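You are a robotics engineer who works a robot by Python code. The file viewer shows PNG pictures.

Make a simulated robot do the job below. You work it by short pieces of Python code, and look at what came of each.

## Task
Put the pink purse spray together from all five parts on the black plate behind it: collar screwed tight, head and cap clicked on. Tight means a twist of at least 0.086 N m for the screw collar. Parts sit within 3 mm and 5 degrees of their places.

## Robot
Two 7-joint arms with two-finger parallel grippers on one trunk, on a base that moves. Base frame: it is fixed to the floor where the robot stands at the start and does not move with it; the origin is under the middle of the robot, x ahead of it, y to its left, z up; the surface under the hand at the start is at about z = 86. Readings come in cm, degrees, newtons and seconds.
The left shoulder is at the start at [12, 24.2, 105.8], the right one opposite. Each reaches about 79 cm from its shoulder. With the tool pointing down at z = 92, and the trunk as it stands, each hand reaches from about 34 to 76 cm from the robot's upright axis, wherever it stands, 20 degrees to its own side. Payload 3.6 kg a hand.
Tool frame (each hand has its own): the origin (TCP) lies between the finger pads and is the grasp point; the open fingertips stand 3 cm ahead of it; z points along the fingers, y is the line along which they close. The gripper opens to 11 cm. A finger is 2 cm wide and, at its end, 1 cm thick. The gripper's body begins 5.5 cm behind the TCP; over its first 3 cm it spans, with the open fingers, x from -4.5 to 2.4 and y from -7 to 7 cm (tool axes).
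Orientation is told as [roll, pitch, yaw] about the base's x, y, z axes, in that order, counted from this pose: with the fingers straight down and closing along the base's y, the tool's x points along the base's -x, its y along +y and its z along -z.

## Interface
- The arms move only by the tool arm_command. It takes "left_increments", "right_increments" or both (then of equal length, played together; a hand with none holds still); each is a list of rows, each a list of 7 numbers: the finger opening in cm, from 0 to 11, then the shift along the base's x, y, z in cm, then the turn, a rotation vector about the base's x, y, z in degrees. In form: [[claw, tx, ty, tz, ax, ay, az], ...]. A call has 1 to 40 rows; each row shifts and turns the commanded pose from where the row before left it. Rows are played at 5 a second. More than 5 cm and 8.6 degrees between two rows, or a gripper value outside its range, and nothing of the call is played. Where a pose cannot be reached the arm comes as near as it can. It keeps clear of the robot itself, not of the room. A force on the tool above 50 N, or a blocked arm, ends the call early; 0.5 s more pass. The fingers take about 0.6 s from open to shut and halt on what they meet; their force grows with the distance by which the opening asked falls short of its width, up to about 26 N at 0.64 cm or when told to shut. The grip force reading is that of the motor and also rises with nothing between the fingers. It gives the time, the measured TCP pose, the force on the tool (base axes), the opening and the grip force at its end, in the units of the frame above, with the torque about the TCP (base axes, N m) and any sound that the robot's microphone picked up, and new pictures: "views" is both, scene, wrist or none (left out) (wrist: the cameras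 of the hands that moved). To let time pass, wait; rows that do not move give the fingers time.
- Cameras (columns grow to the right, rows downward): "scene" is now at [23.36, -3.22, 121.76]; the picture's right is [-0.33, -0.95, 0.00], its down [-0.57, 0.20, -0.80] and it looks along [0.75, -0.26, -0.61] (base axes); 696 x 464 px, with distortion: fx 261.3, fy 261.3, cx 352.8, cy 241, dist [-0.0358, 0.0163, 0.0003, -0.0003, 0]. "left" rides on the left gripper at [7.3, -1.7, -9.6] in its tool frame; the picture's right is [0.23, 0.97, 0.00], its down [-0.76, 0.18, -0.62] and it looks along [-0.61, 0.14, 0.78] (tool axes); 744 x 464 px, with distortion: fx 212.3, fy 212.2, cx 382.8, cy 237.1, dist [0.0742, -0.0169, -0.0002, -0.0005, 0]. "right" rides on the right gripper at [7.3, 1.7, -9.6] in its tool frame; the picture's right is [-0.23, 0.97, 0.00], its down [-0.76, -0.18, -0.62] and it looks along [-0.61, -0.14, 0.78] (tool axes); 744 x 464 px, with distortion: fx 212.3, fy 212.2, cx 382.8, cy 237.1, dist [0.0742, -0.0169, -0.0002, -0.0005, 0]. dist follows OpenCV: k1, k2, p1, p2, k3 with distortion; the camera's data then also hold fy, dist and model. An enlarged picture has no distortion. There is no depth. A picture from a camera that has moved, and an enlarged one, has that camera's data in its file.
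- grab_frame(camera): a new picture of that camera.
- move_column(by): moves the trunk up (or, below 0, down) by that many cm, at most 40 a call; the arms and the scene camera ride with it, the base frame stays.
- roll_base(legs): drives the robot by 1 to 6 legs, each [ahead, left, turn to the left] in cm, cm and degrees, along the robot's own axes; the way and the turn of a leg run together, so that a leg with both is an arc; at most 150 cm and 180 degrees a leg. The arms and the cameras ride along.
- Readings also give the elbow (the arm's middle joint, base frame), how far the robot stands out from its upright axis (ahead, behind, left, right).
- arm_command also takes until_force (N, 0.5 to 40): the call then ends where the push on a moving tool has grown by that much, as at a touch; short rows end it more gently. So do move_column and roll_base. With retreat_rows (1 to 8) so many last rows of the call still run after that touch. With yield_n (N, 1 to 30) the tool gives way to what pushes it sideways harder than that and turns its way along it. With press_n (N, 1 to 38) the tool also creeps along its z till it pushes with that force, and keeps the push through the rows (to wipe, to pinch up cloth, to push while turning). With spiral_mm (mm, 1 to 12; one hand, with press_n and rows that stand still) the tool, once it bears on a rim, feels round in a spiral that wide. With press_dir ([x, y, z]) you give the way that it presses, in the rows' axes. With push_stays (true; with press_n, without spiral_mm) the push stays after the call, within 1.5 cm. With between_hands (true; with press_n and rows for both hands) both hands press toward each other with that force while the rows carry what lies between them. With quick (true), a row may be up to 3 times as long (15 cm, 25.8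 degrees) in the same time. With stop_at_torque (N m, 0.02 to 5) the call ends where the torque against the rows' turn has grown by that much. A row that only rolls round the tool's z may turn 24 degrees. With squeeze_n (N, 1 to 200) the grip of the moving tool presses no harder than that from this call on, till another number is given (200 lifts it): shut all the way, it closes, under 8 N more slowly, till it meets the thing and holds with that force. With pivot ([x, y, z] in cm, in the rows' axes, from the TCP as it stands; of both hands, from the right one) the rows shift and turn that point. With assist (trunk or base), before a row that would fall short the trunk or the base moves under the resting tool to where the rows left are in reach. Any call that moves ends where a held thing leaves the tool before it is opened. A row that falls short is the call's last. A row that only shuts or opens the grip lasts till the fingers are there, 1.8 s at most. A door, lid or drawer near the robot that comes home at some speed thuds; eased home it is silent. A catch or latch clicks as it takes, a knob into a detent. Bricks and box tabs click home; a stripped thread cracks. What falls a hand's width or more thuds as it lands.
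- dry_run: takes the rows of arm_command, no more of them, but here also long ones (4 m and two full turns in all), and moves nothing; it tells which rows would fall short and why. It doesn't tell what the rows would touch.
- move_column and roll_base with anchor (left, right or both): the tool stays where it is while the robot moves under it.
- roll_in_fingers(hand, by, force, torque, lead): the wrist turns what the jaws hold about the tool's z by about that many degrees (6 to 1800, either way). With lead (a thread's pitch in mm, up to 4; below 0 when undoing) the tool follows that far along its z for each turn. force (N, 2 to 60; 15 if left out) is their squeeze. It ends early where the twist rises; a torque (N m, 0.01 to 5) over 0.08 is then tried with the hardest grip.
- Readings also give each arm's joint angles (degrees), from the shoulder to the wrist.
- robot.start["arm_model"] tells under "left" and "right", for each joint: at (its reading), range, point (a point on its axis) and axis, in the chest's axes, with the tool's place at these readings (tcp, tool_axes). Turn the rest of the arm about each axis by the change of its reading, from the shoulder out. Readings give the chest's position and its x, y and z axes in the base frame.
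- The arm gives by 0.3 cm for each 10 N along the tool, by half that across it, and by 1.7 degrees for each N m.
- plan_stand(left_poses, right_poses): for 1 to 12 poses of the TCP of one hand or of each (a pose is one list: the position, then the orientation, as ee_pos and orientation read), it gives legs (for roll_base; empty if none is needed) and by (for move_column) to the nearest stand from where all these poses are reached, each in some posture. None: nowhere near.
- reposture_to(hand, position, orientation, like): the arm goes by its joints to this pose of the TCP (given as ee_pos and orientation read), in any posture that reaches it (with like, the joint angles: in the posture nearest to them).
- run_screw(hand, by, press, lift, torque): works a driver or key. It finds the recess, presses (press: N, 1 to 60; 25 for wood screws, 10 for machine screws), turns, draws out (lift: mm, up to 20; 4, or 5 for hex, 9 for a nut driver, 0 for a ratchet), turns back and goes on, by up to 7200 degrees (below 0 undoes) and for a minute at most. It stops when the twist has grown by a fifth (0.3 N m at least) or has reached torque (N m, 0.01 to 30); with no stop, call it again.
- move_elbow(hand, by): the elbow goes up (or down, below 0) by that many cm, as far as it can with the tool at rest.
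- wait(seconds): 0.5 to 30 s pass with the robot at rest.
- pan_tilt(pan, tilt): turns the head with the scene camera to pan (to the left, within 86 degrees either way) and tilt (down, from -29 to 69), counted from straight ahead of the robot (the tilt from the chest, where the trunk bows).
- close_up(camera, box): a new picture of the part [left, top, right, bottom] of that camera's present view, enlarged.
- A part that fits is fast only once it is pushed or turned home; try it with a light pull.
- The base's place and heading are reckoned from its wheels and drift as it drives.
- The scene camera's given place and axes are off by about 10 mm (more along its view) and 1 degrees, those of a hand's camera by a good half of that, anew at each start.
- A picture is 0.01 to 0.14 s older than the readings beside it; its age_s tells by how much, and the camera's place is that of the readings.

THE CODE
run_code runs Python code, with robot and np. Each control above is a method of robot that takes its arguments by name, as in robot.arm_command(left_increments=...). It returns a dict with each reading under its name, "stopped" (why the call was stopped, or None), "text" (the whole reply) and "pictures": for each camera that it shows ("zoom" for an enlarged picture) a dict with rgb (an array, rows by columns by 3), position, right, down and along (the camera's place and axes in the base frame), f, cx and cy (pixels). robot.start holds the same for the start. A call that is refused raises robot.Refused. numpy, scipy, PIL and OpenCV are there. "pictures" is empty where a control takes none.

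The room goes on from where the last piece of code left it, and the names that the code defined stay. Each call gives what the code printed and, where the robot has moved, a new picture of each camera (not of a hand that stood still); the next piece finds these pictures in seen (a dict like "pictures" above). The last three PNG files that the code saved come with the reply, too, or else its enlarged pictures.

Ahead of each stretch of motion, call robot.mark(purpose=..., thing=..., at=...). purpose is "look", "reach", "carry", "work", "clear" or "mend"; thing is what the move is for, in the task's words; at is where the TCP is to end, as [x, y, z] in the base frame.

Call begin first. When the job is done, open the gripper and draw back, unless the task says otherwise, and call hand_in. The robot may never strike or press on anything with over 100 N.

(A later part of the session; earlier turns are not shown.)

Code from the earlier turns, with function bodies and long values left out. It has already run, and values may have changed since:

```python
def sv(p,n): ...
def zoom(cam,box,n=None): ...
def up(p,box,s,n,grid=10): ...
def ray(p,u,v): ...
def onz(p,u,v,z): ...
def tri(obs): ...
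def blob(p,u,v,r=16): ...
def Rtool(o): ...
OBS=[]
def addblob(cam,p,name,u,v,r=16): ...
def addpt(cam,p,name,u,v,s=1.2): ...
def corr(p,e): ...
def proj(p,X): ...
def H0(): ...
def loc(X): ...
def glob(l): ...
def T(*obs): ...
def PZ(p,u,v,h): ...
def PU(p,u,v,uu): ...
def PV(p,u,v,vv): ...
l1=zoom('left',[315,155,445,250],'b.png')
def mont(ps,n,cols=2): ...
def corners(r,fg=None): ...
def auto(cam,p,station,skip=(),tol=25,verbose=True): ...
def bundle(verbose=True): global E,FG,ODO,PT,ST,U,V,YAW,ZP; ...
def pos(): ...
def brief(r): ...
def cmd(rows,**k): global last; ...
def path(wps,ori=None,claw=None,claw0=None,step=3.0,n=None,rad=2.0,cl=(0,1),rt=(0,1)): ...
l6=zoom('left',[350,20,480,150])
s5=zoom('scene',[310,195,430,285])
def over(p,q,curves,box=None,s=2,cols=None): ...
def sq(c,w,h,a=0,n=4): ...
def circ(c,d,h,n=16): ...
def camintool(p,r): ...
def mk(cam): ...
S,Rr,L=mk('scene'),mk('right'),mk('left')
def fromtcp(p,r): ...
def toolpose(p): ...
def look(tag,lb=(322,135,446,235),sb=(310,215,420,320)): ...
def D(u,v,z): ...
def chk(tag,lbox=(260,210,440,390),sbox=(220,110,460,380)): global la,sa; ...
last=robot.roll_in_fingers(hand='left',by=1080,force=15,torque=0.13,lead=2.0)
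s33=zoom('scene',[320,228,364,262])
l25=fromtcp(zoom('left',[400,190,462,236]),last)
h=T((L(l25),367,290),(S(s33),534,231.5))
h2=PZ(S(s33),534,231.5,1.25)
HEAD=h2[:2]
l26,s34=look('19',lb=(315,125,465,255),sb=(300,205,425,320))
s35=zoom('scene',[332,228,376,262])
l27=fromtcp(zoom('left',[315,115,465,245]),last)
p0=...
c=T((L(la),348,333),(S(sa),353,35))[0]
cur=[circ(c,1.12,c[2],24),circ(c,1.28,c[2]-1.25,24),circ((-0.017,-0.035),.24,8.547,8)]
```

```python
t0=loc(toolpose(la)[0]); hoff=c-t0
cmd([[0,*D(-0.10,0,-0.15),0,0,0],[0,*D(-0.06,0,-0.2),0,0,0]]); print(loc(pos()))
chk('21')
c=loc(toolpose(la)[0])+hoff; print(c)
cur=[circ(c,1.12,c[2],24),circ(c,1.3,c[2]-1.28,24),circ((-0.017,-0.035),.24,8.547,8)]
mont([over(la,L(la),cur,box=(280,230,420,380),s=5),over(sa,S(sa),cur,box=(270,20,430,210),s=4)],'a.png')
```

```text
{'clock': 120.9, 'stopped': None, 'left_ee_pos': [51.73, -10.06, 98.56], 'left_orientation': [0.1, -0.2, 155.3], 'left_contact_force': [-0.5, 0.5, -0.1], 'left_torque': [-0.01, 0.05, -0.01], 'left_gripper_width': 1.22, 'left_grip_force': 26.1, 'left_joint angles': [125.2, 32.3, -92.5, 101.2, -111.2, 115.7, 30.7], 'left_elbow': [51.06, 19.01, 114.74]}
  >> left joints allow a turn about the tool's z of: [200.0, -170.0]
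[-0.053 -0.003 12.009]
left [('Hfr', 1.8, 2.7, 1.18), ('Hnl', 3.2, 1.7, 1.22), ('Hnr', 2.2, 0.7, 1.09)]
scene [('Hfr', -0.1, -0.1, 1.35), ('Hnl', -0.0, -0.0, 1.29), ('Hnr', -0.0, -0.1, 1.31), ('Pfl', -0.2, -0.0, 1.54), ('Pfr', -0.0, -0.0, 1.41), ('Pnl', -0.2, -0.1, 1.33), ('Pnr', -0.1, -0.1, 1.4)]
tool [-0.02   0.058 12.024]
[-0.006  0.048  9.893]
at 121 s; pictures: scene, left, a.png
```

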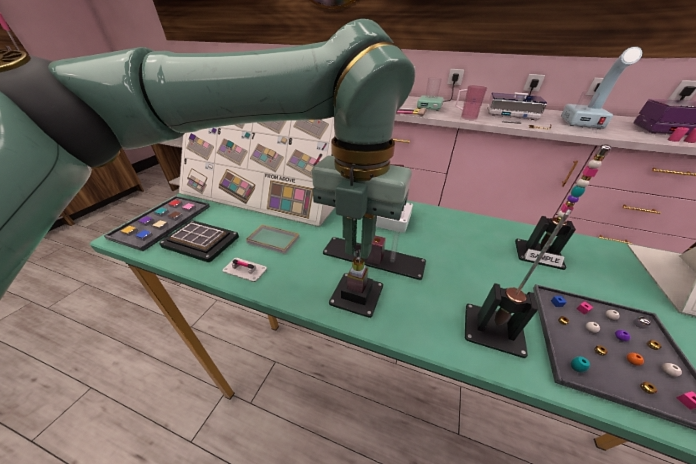

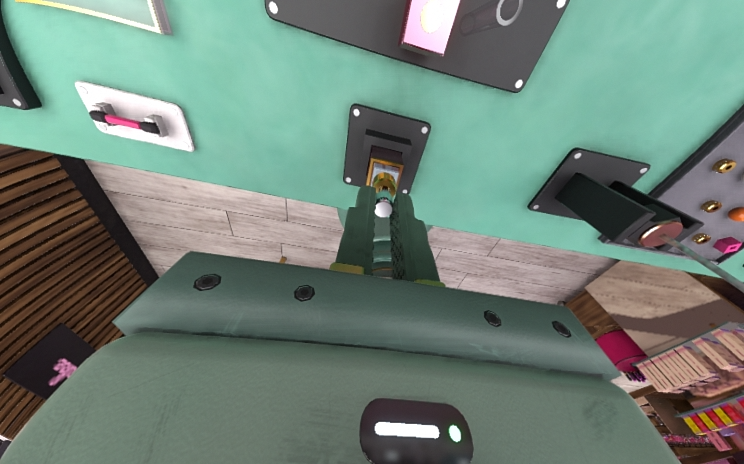

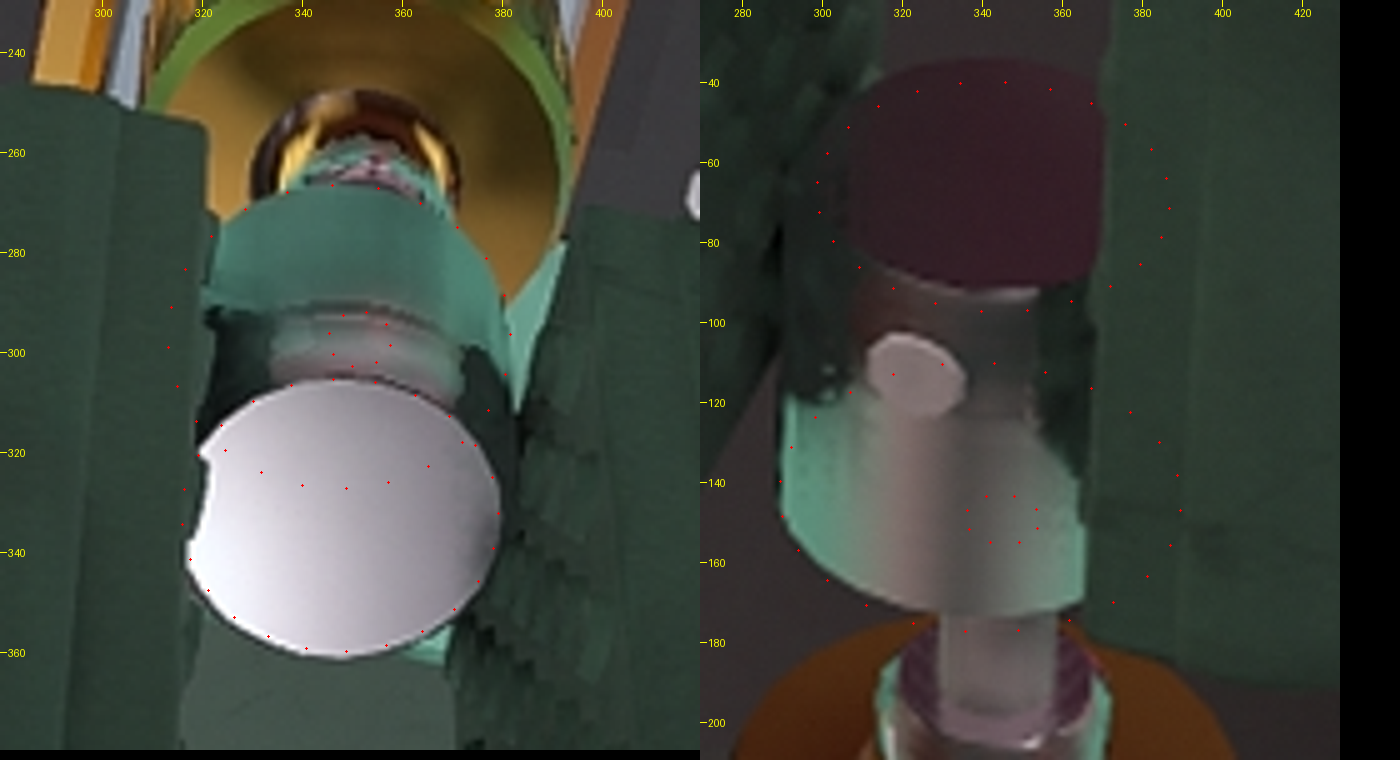

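```python
print(T((L(la),348,333),(S(sa),341.5,62.5)))
robot.mark(purpose='work',thing='press the spray head onto the stem',at=list(glob([0,-0.03,11.3])))
cmd([[0,*D(-0.03,-0.08,-0.03),0,0,0],[0,0,0,-0.07,0,0,0]]+[[0,0,0,-0.11,0,0,0]]*6,until_force=6); print(loc(pos()))
chk('22',lbox=(260,210,440,390),sbox=(220,40,460,310))
```

```text
(array([0.033, 0.065, 9.953]), [0.02, 0.02])
{'clock': 123.1, 'stopped': "stopped in row 8 (left hand): the force on the tool changed by as much as was asked; the commanded pose now lies on the row's line, as far along as the tool got", 'left_ee_pos': [51.59, -10.22, 98.23], 'left_orientation': [0.1, -0.2, 155.2], 'left_contact_force': [0.5, 0.1, -0.8], 'left_torque': [0.01, 0.02, 0.01], 'left_gripper_width': 1.22, 'left_grip_force': 26.0, 'left_joint angles': [124.7, 32.0, -92.5, 101.5, -111.4, 115.3, 31.3], 'left_elbow': [50.79, 18.31, 114.64]}
  >> left joints allow a turn about the tool's z of: [200.0, -170.0]
  >> stopped in row 8 (left hand): the force on the tool changed by as much as was asked; the commanded pose now lies on the row's line, as far along as the tool got
[-0.113 -0.202 11.674]
left [('Hfr', 2.3, 3.0, 1.2), ('Hnl', 2.9, 2.1, 1.24), ('Hnr', 2.5, -0.1, 0.82)]
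scene [('Hfr', -0.1, 0.1, 1.36), ('Hnl', 0.0, 0.1, 1.22), ('Hnr', -0.0, 0.0, 1.31), ('Pfl', -0.0, 0.1, 1.6), ('Pfr', -0.1, 0.1, 1.41), ('Pnl', -0.1, 0.1, 1.33), ('Pnr', -0.1, 0.1, 1.39)]
tool [-0.082 -0.137 11.685]
at 123 s; pictures: scene, left, a.png
```

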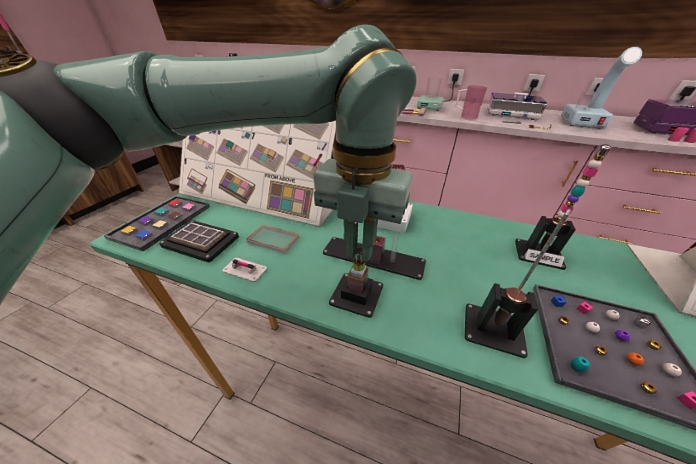

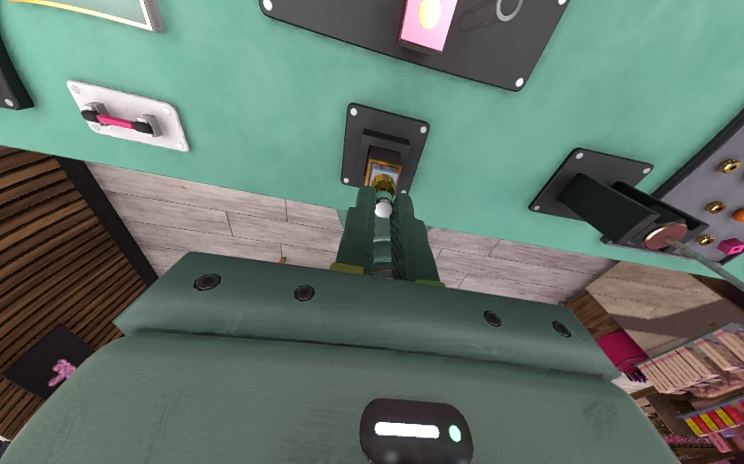

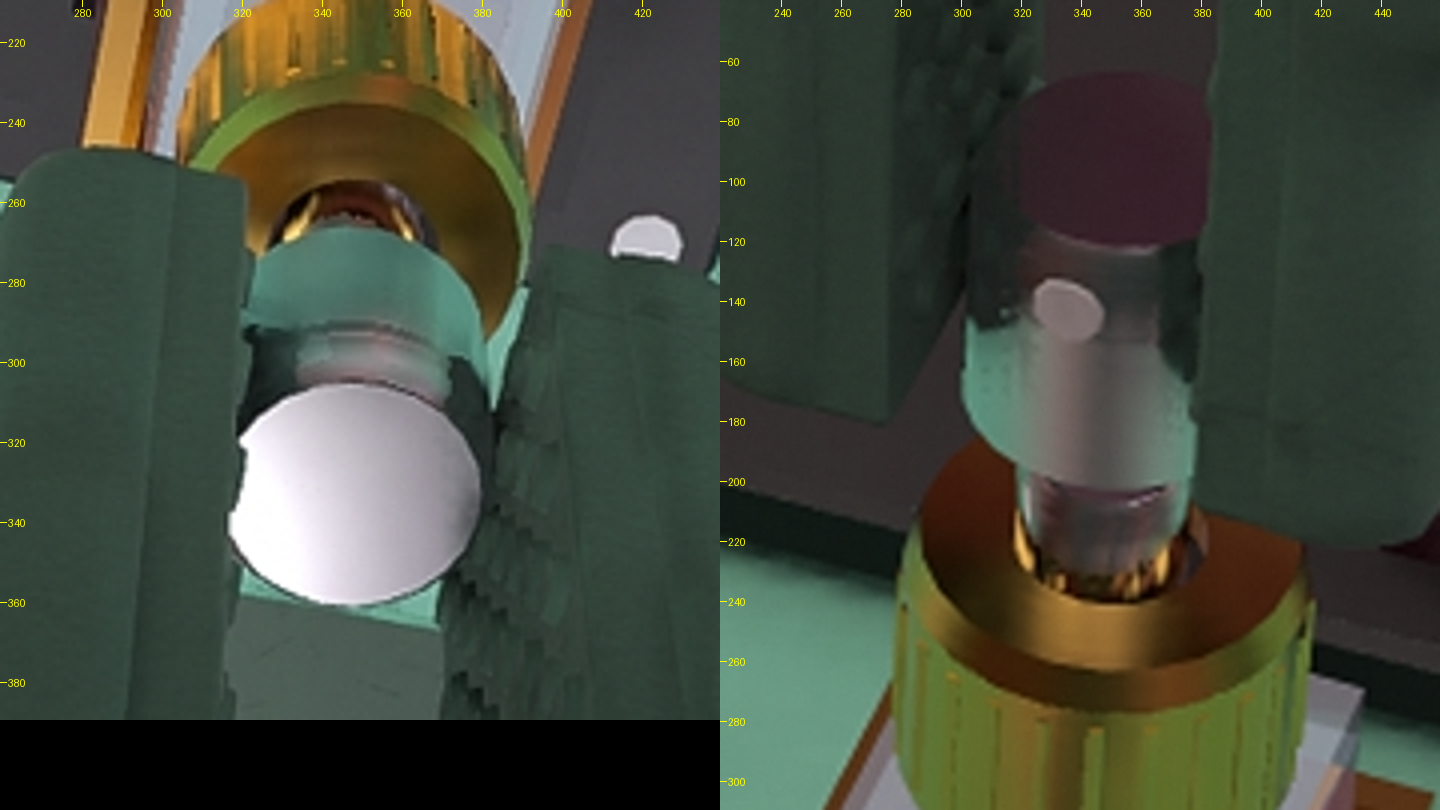

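```python
OBS[:]=[o for o in OBS if not(o[1]['st'] in('l21','l22') and o[2]=='Hnr')]; bundle(False)
print(T((L(la),348,333),(S(sa),355,92)))
cmd([[0,*D(0.02,0.03,-0.1),0,0,0]]+[[0,0,0,-0.1,0,0,0]]*7+[[0,0,0,0,0,0,0]]*2,until_force=20); print(loc(pos()))
chk('23',lbox=(260,210,440,390),sbox=(220,60,460,330))
```

```text
(array([-0.033, -0.149,  9.572]), [0.0, 0.0])
{'clock': 125.4, 'stopped': None, 'left_ee_pos': [51.64, -10.12, 97.76], 'left_orientation': [0.2, -0.1, 155.2], 'left_contact_force': [0.7, 0.7, 8.6], 'left_torque': [0.02, 0.01, 0.0], 'left_gripper_width': 1.22, 'left_grip_force': 25.7, 'left_joint angles': [124.1, 32.3, -92.6, 101.8, -111.7, 114.7, 31.6], 'left_elbow': [51.12, 18.97, 114.15]}
  >> left_mean force: [0.91, 0.46, 8.26]
  >> right_mean force: [0.35, 0.12, 0.19]
  >> left joints allow a turn about the tool's z of: [200.0, -170.0]
  >> heard: snap
[-0.108 -0.086 11.199]
left [('Hfr', 1.6, 3.0, 1.2), ('Hnl', 2.5, 2.0, 1.24)]
scene [('Hfr', -0.1, 0.1, 1.37), ('Hnl', 0.0, 0.0, 1.3), ('Hnr', -0.0, -0.0, 1.29), ('Pfl', -0.1, -0.0, 1.37), ('Pfr', -0.0, 0.1, 1.44), ('Pnl', 0.0, 0.0, 1.36), ('Pnr', -0.0, 0.0, 1.38)]
tool [-0.07  -0.037 11.194]
at 125 s; pictures: scene, left, a.png
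```

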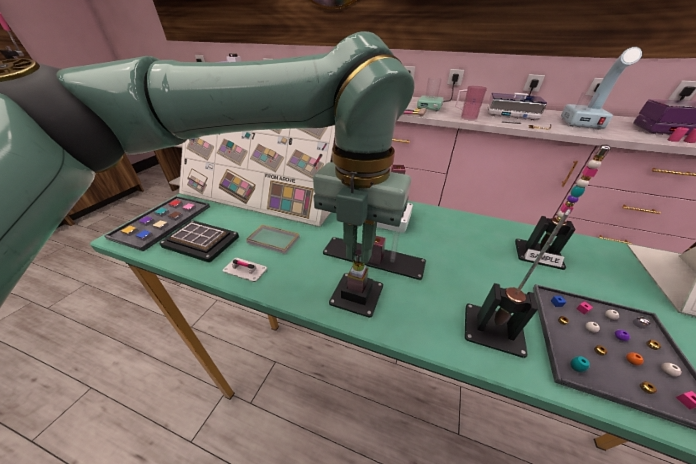

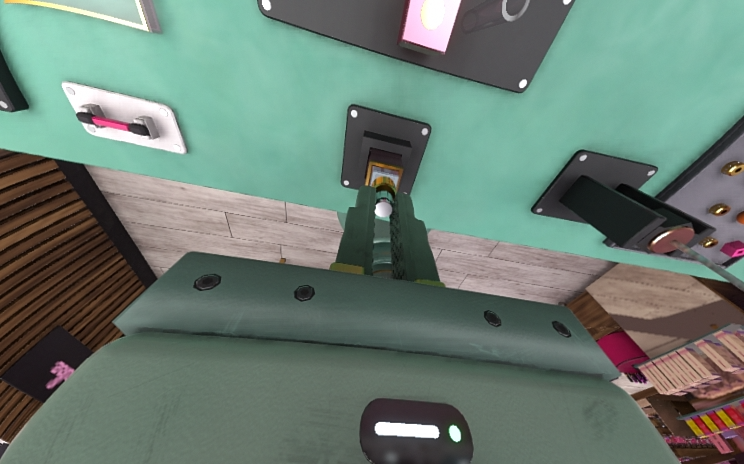

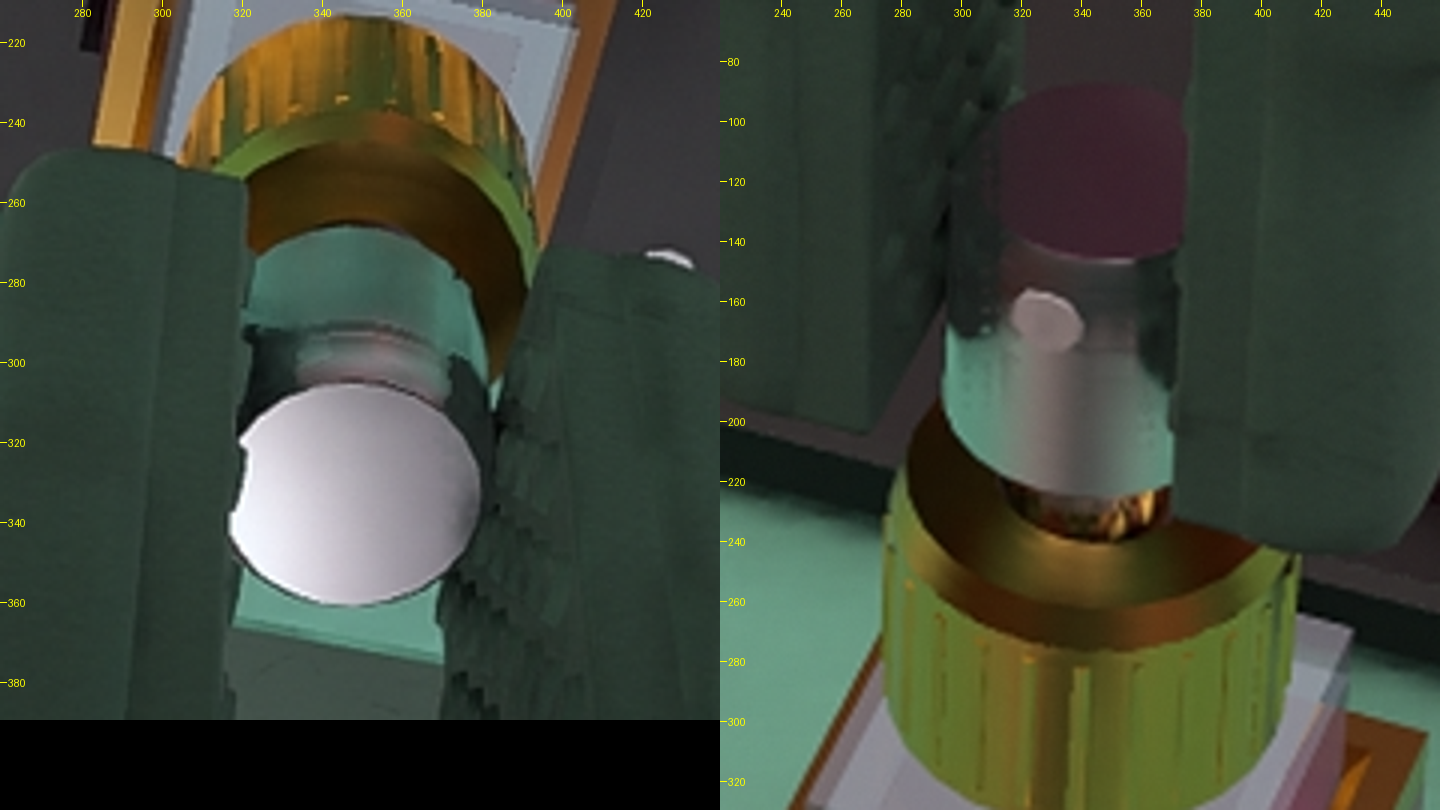

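```python
print(T((L(la),348,333),(S(sa),347.5,116.5))); sa0,la0=sa,la
robot.mark(purpose='work',thing='light pull on the spray head',at=list(glob([-0.07,-0.04,11.4])))
cmd([[0,0,0,0.3,0,0,0],[0,0,0,0.13,0,0,0],[0,0,0,0.1,0,0,0],[0,0,0,0,0,0,0],[0,0,0,0,0,0,0]]); print(loc(pos()))
chk('24')
mont([la0,sa0,la,sa],'a.png')
```

```text
(array([-0.019, -0.049,  9.108]), [0.0, 0.0])
{'clock': 126.4, 'stopped': None, 'left_ee_pos': [51.73, -10.04, 98.09], 'left_orientation': [0.1, -0.2, 155.2], 'left_contact_force': [0.2, 0.3, -0.6], 'left_torque': [-0.02, 0.04, 0.03], 'left_gripper_width': 1.22, 'left_grip_force': 26.2, 'left_joint angles': [124.4, 32.2, -92.6, 101.7, -111.5, 115.0, 31.4], 'left_elbow': [51.07, 18.55, 114.18]}
  >> left_mean force: [0.1, 0.22, 0.05]
  >> right_mean force: [0.18, 0.0, 0.35]
  >> left joints allow a turn about the tool's z of: [200.0, -170.0]
[-0.059  0.027 11.525]
left [('Hfr', -2.7, 0.5, 1.21), ('Hnl', -3.5, 1.2, 1.24)]
scene [('Hfr', -0.0, 0.1, 1.33), ('Hnl', -0.0, 0.1, 1.27), ('Hnr', -0.1, 0.0, 1.3), ('Pfl', -0.1, 0.1, 1.54), ('Pfr', -0.0, 0.1, 1.41), ('Pnl', -0.1, 0.0, 1.31), ('Pnr', -0.1, 0.1, 1.36)]
tool [-0.041 -0.029 11.495]
at 126 s; pictures: scene, a.png
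```

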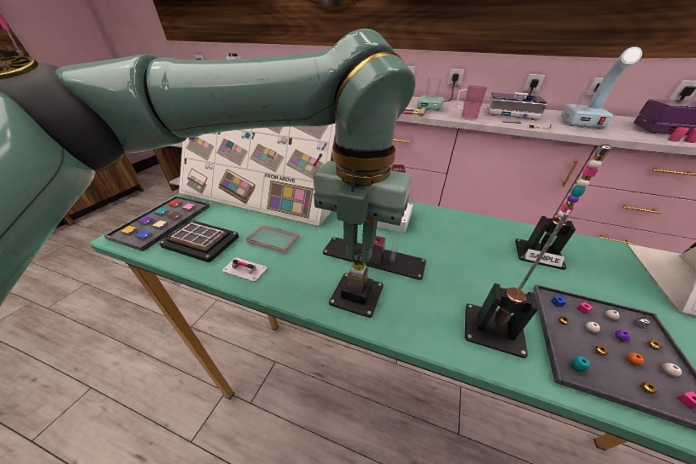

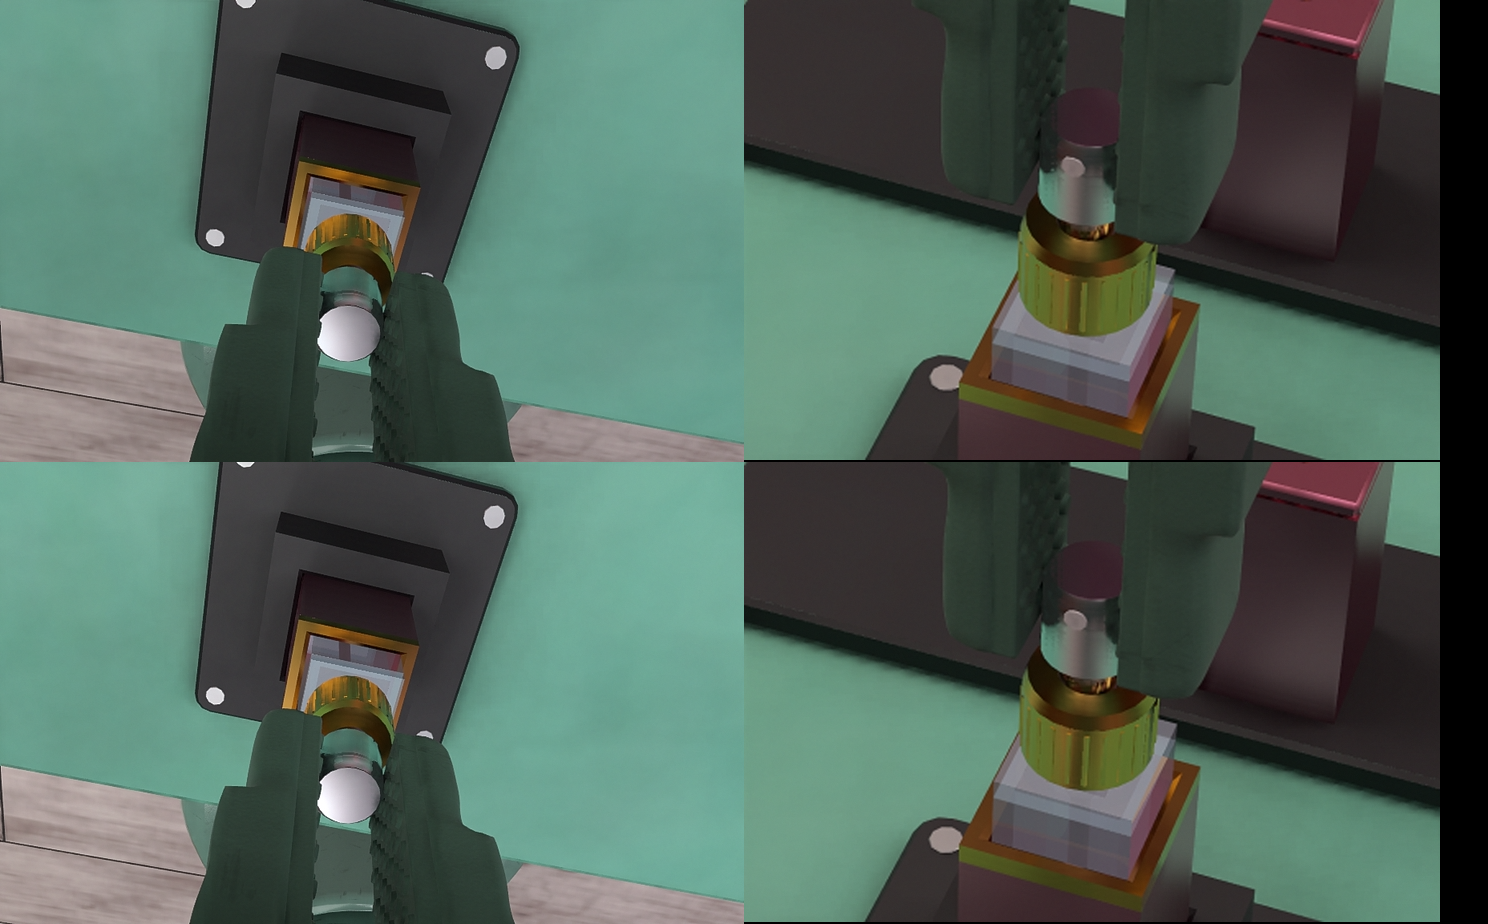

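```python
robot.mark(purpose='clear',thing='spray head',at=list(glob([-0.05,-0.03,11.3])))
cmd([[0,0,0,-0.24,0,0,0],[0,0,0,0,0,0,0],[2.8,0,0,0,0,0,0]]); print(loc(pos()))
CAP=T((L(l6),354.7,350.5),(S(s5),383.3,230),(L(l1),339.5,356))[0][:2]; print(CAP)
robot.mark(purpose='reach',thing='pink cap',at=list(glob([*CAP,6.05])))
p0=loc(pos())
rows=path([glob([p0[0],p0[1],14.0]),glob([*CAP,13.2]),glob([*CAP,8.7])],ori=[0,0,YAW],claw=4.2,claw0=2.8,cl=(.1,.6),rad=2,rt=(0.03,.86),n=20)
print(np.abs(np.array(rows)).max(0),robot.dry_run(left_increments=rows)['text'])
cmd(rows); print(loc(pos()))
l28,s36=look('25',lb=(315,135,525,275),sb=(300,205,425,320))
l29=fromtcp(zoom('left',[322,150,446,240]),last); l29['st']='l25'
bundle(False); print('tool',loc(toolpose(l28)[0]))
cur=[sq(CAP,2.6,4.6)]
mont([over(l29,L(l29),cur,s=1),over(s36,S(s36),cur,s=1)],'a.png')
```

```text
{'clock': 127.3, 'stopped': None, 'left_ee_pos': [51.69, -10.25, 97.86], 'left_orientation': [0.2, -0.2, 155.2], 'left_contact_force': [1.0, 0.9, -0.6], 'left_torque': [-0.01, -0.02, 0.02], 'left_gripper_width': 2.82, 'left_grip_force': 0.1, 'left_joint angles': [124.1, 32.3, -92.6, 101.8, -111.6, 114.8, 31.6], 'left_elbow': [51.2, 18.66, 114.19]}
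  >> left_mean force: [0.28, 0.25, 0.86]
  >> right_mean force: [-0.22, -0.29, 0.07]
  >> left joints allow a turn about the tool's z of: [200.0, -170.0]
[-0.006 -0.183 11.296]
[ 9.216 -0.56 ]
[4.2   1.004 0.509 0.895 0.012 0.026 8.082] every row is in reach
{'clock': 131.5, 'stopped': None, 'left_ee_pos': [59.97, -14.37, 95.14], 'left_orientation': [-0.3, 0.3, 65.7], 'left_contact_force': [-0.6, -1.1, 0.0], 'left_torque': [-0.01, 0.01, 0.0], 'left_gripper_width': 4.23, 'left_grip_force': 0.0, 'left_joint angles': [124.6, 22.4, -103.5, 77.7, -105.5, 105.5, -70.1], 'left_elbow': [50.8, 13.69, 114.48]}
  >> left joints allow a turn about the tool's z of: [100.0, -260.0]
[ 9.237 -0.492  8.576]
left [('Hfr', -3.2, -1.5, 1.25), ('Hnr', -2.6, -1.6, 1.27), ('Pnl', -2.3, -0.2, 1.29)]
scene [('Hfr', -0.1, -0.1, 1.36), ('Hnl', 0.2, -0.1, 1.26), ('Hnr', 0.1, -0.1, 1.32), ('Pfl', -0.0, 0.0, 1.54), ('Pnl', 0.0, -0.1, 1.4), ('Pnr', 0.0, -0.1, 1.37)]
tool [ 9.173 -0.479  8.574]
at 132 s; pictures: scene, left, a.png
```

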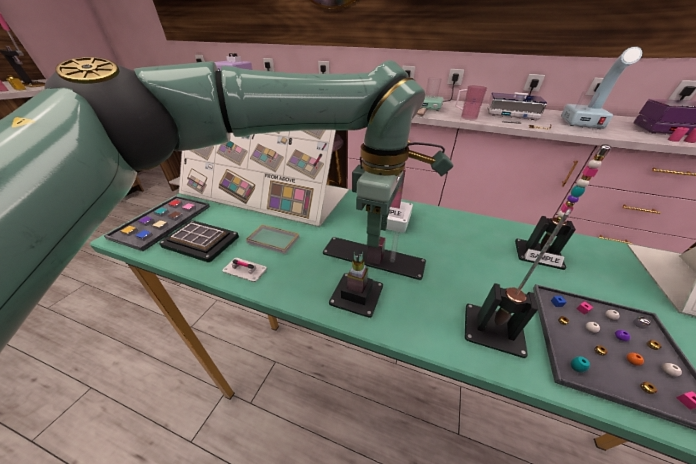

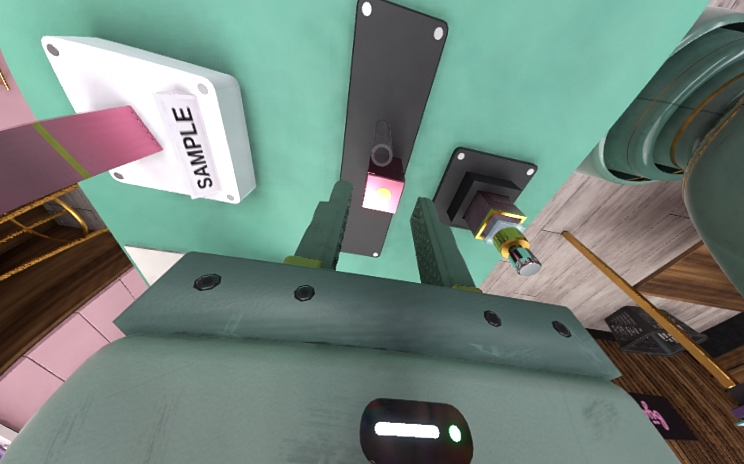

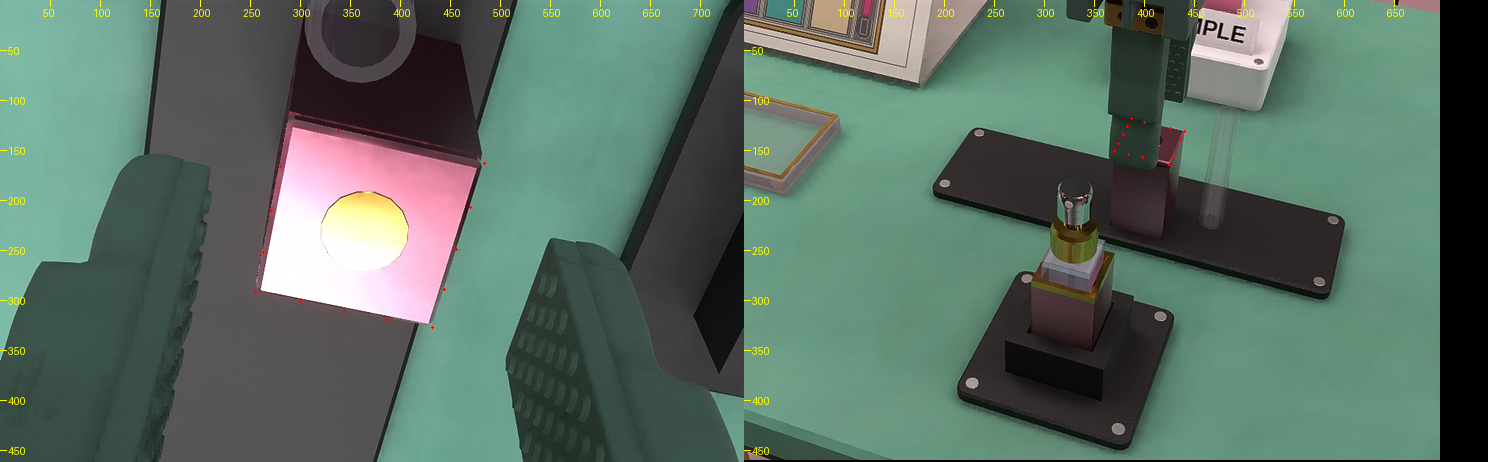

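```python
l30=fromtcp(zoom('left',[440,185,564,285]),last); l30['st']='l25'
s37=zoom('scene',[337,245,381,290]); s37['st']='s25'
cmd(path([glob([CAP[0]+0.03,CAP[1],6.0])],ori=[-0.1,0.1,YAW],claw=3.6,claw0=4.2,n=4)); print(loc(pos()))
cmd([[0,0,0,0,0,0,0]]); print(loc(pos()))
if 2.35<last['left_gripper_width']<2.75:
    robot.mark(purpose='carry',thing='pink cap onto the purse spray',at=list(glob([0,-0.05,11.0])))
    p0=loc(pos()); gcap=p0
    cmd(path([glob([p0[0],p0[1],16.6]),glob([0,-0.05,17.2]),glob([0,-0.05,15.5])],ori=[0,0,YAW],claw=0,rad=2.2,step=2.8)); print(loc(pos()))
l31,s38=look('26',lb=(315,105,465,245),sb=(305,205,425,320))
s39=zoom('scene',[330,222,390,290]); s39['st']='s26'
bundle(False); print('tool',loc(toolpose(l31)[0]))
mont([over(l31,L(l31),[],box=(250,130,470,420),s=3),over(s39,S(s39),[],box=(240,10,460,440),s=2)],'a.png')
cur=[sq((0,-0.05),2.6,5.0),sq((0,-0.05),1.95,5.87),circ((0,-0.05),1.12,9.11)]
mont([over(l30,L(l30),cur,box=(200,90,560,440),s=2),over(s37,S(s37),cur,box=(170,40,530,390),s=2)],'b.png')
```

```text
{'clock': 132.6, 'stopped': None, 'left_ee_pos': [60.02, -14.45, 92.43], 'left_orientation': [0.0, -0.1, 65.8], 'left_contact_force': [0.4, -0.9, 0.1], 'left_torque': [0.02, 0.03, -0.01], 'left_gripper_width': 3.71, 'left_grip_force': 0.1, 'left_joint angles': [122.0, 22.3, -104.1, 78.4, -106.5, 103.1, -68.3], 'left_elbow': [51.06, 13.24, 113.26]}
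  >> left joints allow a turn about the tool's z of: [100.0, -260.0]
[ 9.313 -0.541  5.865]
{'clock': 133.2, 'stopped': None, 'left_ee_pos': [59.98, -14.47, 92.46], 'left_orientation': [0.0, -0.2, 65.1], 'left_contact_force': [-0.1, 0.6, 0.8], 'left_torque': [0.02, 0.0, 0.0], 'left_gripper_width': 2.53, 'left_grip_force': 26.5, 'left_joint angles': [122.0, 22.3, -104.1, 78.4, -106.4, 103.2, -68.8], 'left_elbow': [51.44, 13.14, 112.96]}
  >> left_mean force: [0.16, 0.19, -0.23]
  >> right_mean force: [0.2, -0.03, 0.08]
  >> left joints allow a turn about the tool's z of: [100.0, -260.0]
[ 9.285 -0.576  5.895]
{'clock': 135.7, 'stopped': None, 'left_ee_pos': [51.72, -9.99, 102.22], 'left_orientation': [0.1, -0.1, 65.7], 'left_contact_force': [0.3, -0.3, 0.8], 'left_torque': [0.03, 0.0, 0.01], 'left_gripper_width': 2.53, 'left_grip_force': 26.1, 'left_joint angles': [135.1, 30.7, -99.4, 98.4, -101.9, 112.7, -60.4], 'left_elbow': [49.35, 18.49, 118.82]}
  >> left joints allow a turn about the tool's z of: [110.0, -260.0]
[-0.09   0.068 15.655]
left [('Hfl', -0.0, 3.1, 1.25), ('Hnr', -0.4, 3.7, 1.22), ('Pnl', 0.3, 2.3, 1.27)]
scene [('Hfr', 0.0, -0.1, 1.33), ('Hnl', 0.1, 0.0, 1.31), ('Hnr', 0.1, -0.1, 1.31), ('Pfl', 0.1, 0.1, 1.52), ('Pfr', 0.1, 0.0, 1.43), ('Pnl', -0.0, -0.0, 1.33), ('Pnr', 0.0, -0.1, 1.34)]
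tool [-0.081  0.006 15.636]
at 136 s; pictures: scene, left, a.png, b.png
```

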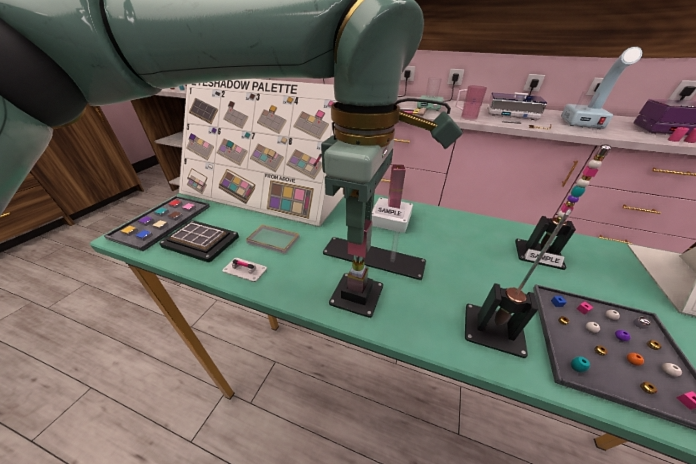

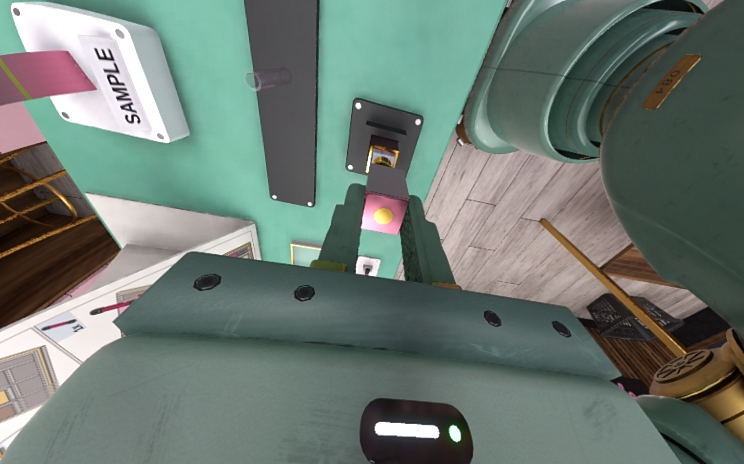

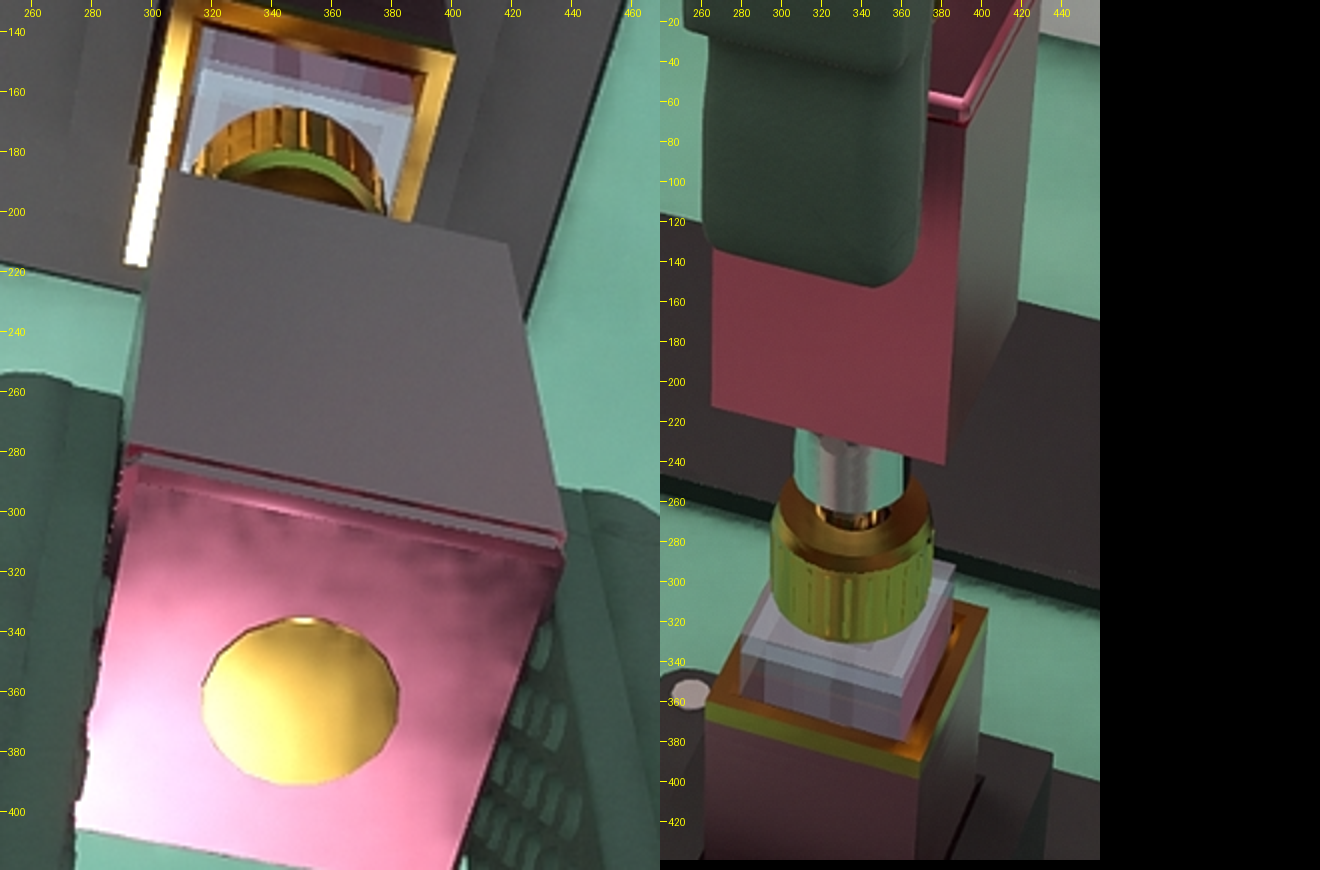

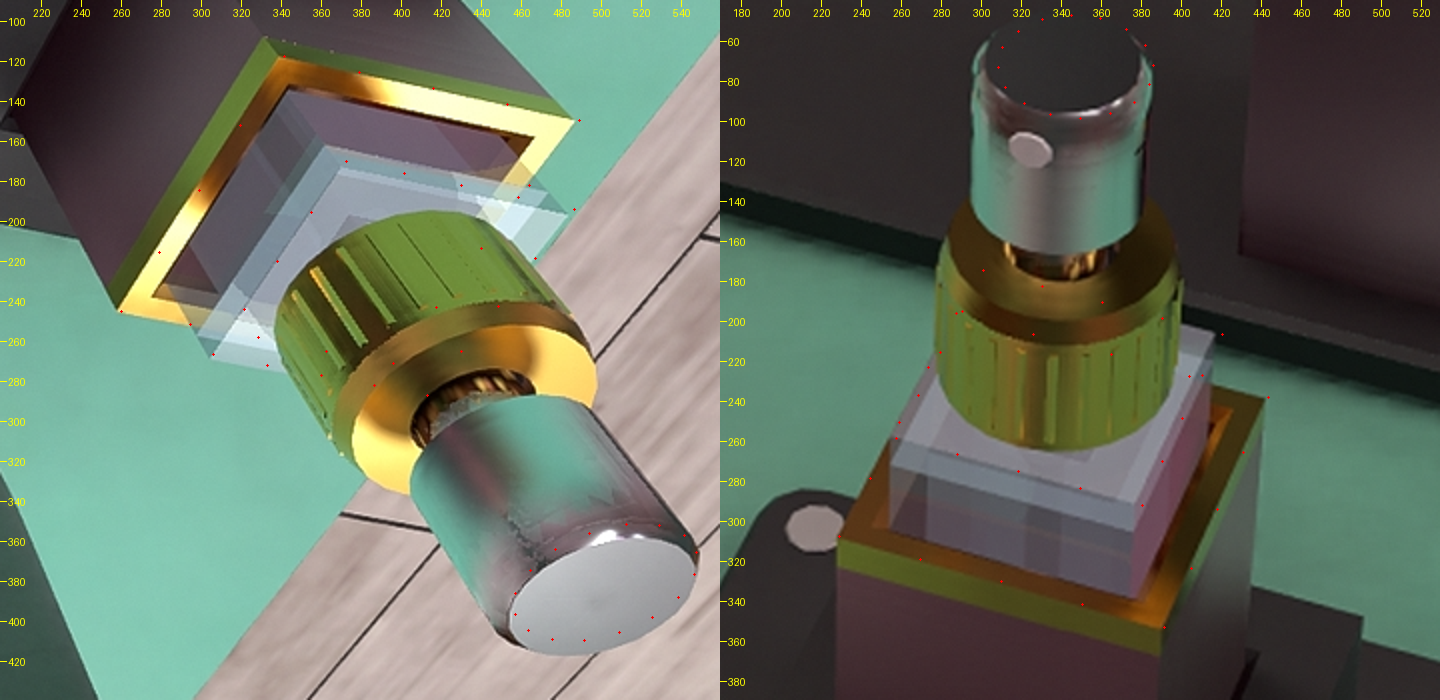

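```python
a=T((L(l31),419,210.5),(S(s39),382,241.5)); b=T((L(l31),301,184.5),(S(s39),417.5,166)); cc=PZ(S(s39),265,212,a[0][2])
print(a,b,cc,'centre',(b[0]+cc)/2,'yaw',np.degrees(np.arctan2(*(b[0]-a[0])[[1,0]])))
print('top',PZ(L(l31),349.3,363,a[0][2]+4.68))
a=T((L(l30),486.5,149),(S(s37),390,353)); b=T((L(l30),339,116.5),(S(s37),441,238)); cc=PZ(S(s37),227,307,a[0][2])
print('body',a,b,cc,'centre',(b[0]+cc)/2,'yaw',np.degrees(np.arctan2(*(b[0]-a[0])[[1,0]])))
a=T((L(l30),484,196),(S(s37),376,290)); b=T((L(l30),370,172.5),(S(s37),416.5,205)); cc=PZ(S(s37),254,256.5,a[0][2])
print('vial',a,b,cc,'centre',(b[0]+cc)/2,'yaw',np.degrees(np.arctan2(*(b[0]-a[0])[[1,0]])))
```

```text
(array([-1.387, -1.402,  9.632]), [0.01, 0.01]) (array([ 1.287, -1.36 ,  9.577]), [0.01, 0.01]) [-1.413  1.197  9.631] centre [-0.063 -0.082  9.604] yaw 0.8848510815719604
top [-0.082 -0.064 14.311]
body (array([-1.278, -1.325,  4.969]), [0.01, 0.01]) (array([ 1.32 , -1.319,  4.956]), [0.02, 0.02]) [-1.271  1.301  4.968] centre [ 0.024 -0.009  4.962] yaw 0.14024127695886607
vial (array([-0.961, -0.964,  5.87 ]), [0.02, 0.02]) (array([ 0.986, -0.965,  5.863]), [0.01, 0.01]) [-0.955  0.992  5.869] centre [0.015 0.014 5.866] yaw -0.01638003646595786
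at 136 s; pictures: none, as the robot has not moved
```

```python
cmd([[0,*D(0.04,0.03,-0.3),0,0,-0.3],[0,*D(0.04,0.03,-0.49),0,0,-0.3]]+[[0,0,0,-0.5,0,0,0]]*5+[[0,0,0,-0.25,0,0,0]],until_force=5); print(loc(pos()))
def chk2(tag):
    global la,sa
    la,_=look(tag,lb=(322,130,446,230),sb=(305,205,425,320))
    sa=zoom('scene',[335,250,385,295]); sa['st']='s'+tag
    bundle(False); print('tool',loc(toolpose(la)[0]))
    mont([over(la,L(la),[],box=(280,110,480,290),s=4),over(sa,S(sa),[],box=(200,110,470,350),s=3)],'a.png')
chk2('27')
```

```text
{'clock': 137.8, 'stopped': None, 'left_ee_pos': [51.75, -10.07, 98.6], 'left_orientation': [-0.2, 0.4, 65.1], 'left_contact_force': [0.2, 0.2, -0.4], 'left_torque': [0.0, 0.02, 0.01], 'left_gripper_width': 2.53, 'left_grip_force': 26.2, 'left_joint angles': [130.8, 32.0, -99.7, 101.6, -103.7, 108.1, -57.0], 'left_elbow': [50.39, 19.26, 117.02]}
  >> left joints allow a turn about the tool's z of: [110.0, -260.0]
[-0.031  0.005 12.034]
left [('Hfl', -0.2, -1.6, 1.21)]
scene [('Hfr', -0.1, 0.0, 1.34), ('Hnl', -0.1, 0.1, 1.25), ('Hnr', -0.1, 0.1, 1.3), ('Pfl', -0.1, 0.0, 1.54), ('Pfr', -0.0, 0.0, 1.4), ('Pnl', -0.2, 0.0, 1.31), ('Pnr', -0.0, 0.0, 1.37)]
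tool [-0.038  0.025 12.044]
at 138 s; pictures: scene, left, a.png
```

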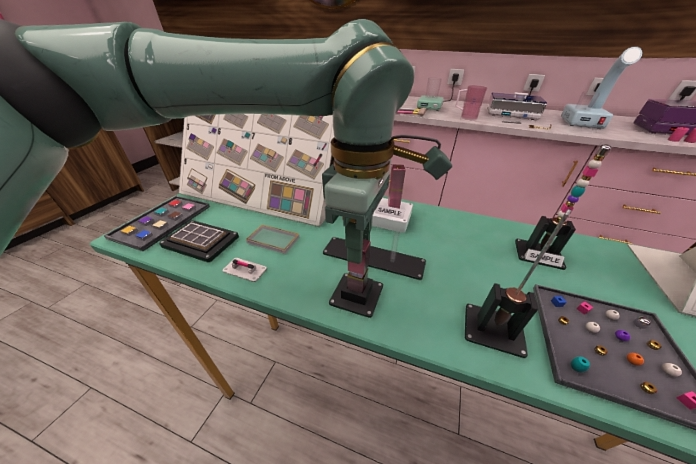

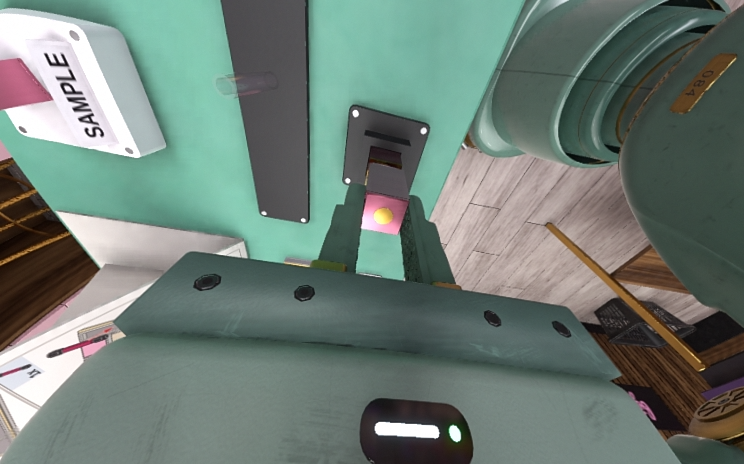

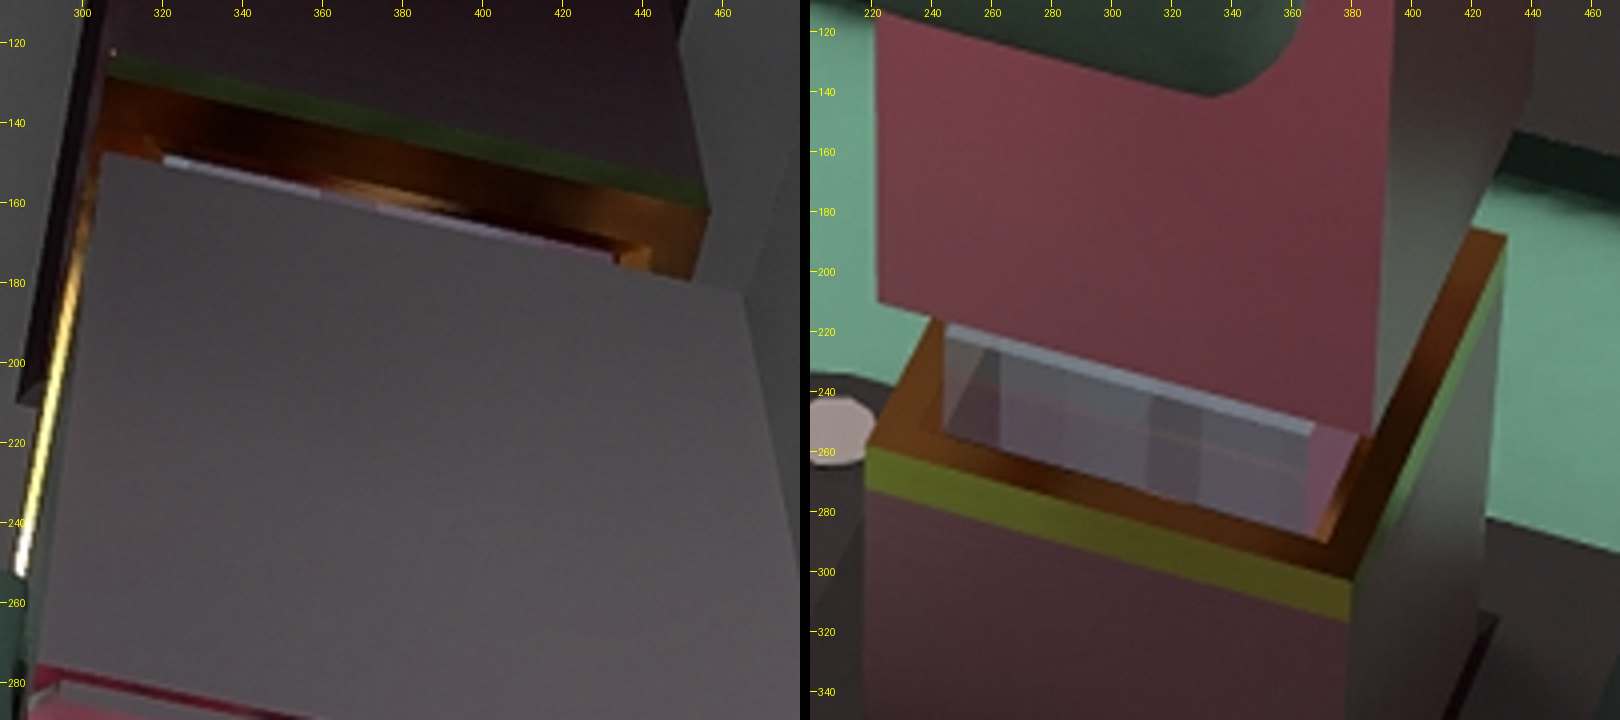

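```python
def sqm(la1,sa1,lb,sb,sc):
    a=T((L(la),*la1),(S(sa),*sa1)); b=T((L(la),*lb),(S(sa),*sb)); h=(a[0][2]+b[0][2])/2; cc=PZ(S(sa),*sc,h)
    c=(b[0]+cc)/2; print(a,b,'centre',c,'yaw',np.degrees(np.arctan2(*(b[0]-a[0])[[1,0]]))); return c
cc=sqm((465,182.5),(386.5,255),(305,147),(438,140),(222,210))
cb=sqm((457,162),(380,303),(305.5,128),(431.5,188),(217.5,258))
d=np.clip((cb-cc)[:2]*0.6,-0.08,0.08); print(cb-cc,d)
robot.mark(purpose='work',thing='press the pink cap until it clicks',at=list(glob([0,0,10.95])))
cmd([[0,*D(d[0],d[1],-0.1),0,0,0]]+[[0,0,0,-0.15,0,0,0]]*5+[[0,0,0,-0.1,0,0,0]]*6+[[0,0,0,0,0,0,0]]*2,until_force=20); print(loc(pos()))
chk2('28')
```

```text
(array([-1.33 , -1.39 ,  6.062]), [0.01, 0.01]) (array([ 1.275, -1.38 ,  6.046]), [0.02, 0.02]) centre [-0.026 -0.087  6.05 ] yaw 0.22298086693139038
(array([-1.296, -1.325,  4.976]), [0.01, 0.01]) (array([ 1.307, -1.321,  4.962]), [0.01, 0.01]) centre [ 0.002 -0.02   4.965] yaw 0.09263015709915566
[ 0.028  0.067 -1.085] [0.017 0.04 ]
{'clock': 140.8, 'stopped': None, 'left_ee_pos': [51.8, -10.07, 97.48], 'left_orientation': [-0.2, 0.2, 65.0], 'left_contact_force': [0.8, -0.7, 8.6], 'left_torque': [0.09, -0.04, 0.03], 'left_gripper_width': 2.53, 'left_grip_force': 25.6, 'left_joint angles': [129.6, 32.2, -100.1, 102.4, -104.5, 107.0, -56.0], 'left_elbow': [50.5, 19.03, 116.13]}
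  >> left_mean force: [0.66, 0.79, 9.0]
  >> right_mean force: [0.1, 0.03, 0.1]
  >> left joints allow a turn about the tool's z of: [110.0, -260.0]
  >> heard: snap
[ 0.015  0.027 10.913]
left [('Hfl', -1.7, -4.0, 1.21), ('Hnr', -1.2, -3.4, 1.19)]
scene [('Hfr', -0.1, 0.0, 1.37), ('Hnl', -0.0, -0.1, 1.3), ('Hnr', -0.1, -0.1, 1.27), ('Pfl', -0.0, -0.0, 1.52), ('Pfr', -0.0, -0.0, 1.44), ('Pnl', -0.0, -0.1, 1.36), ('Pnr', 0.0, -0.0, 1.38)]
tool [-0.019  0.066 10.943]
at 141 s; pictures: scene, left, a.png
```

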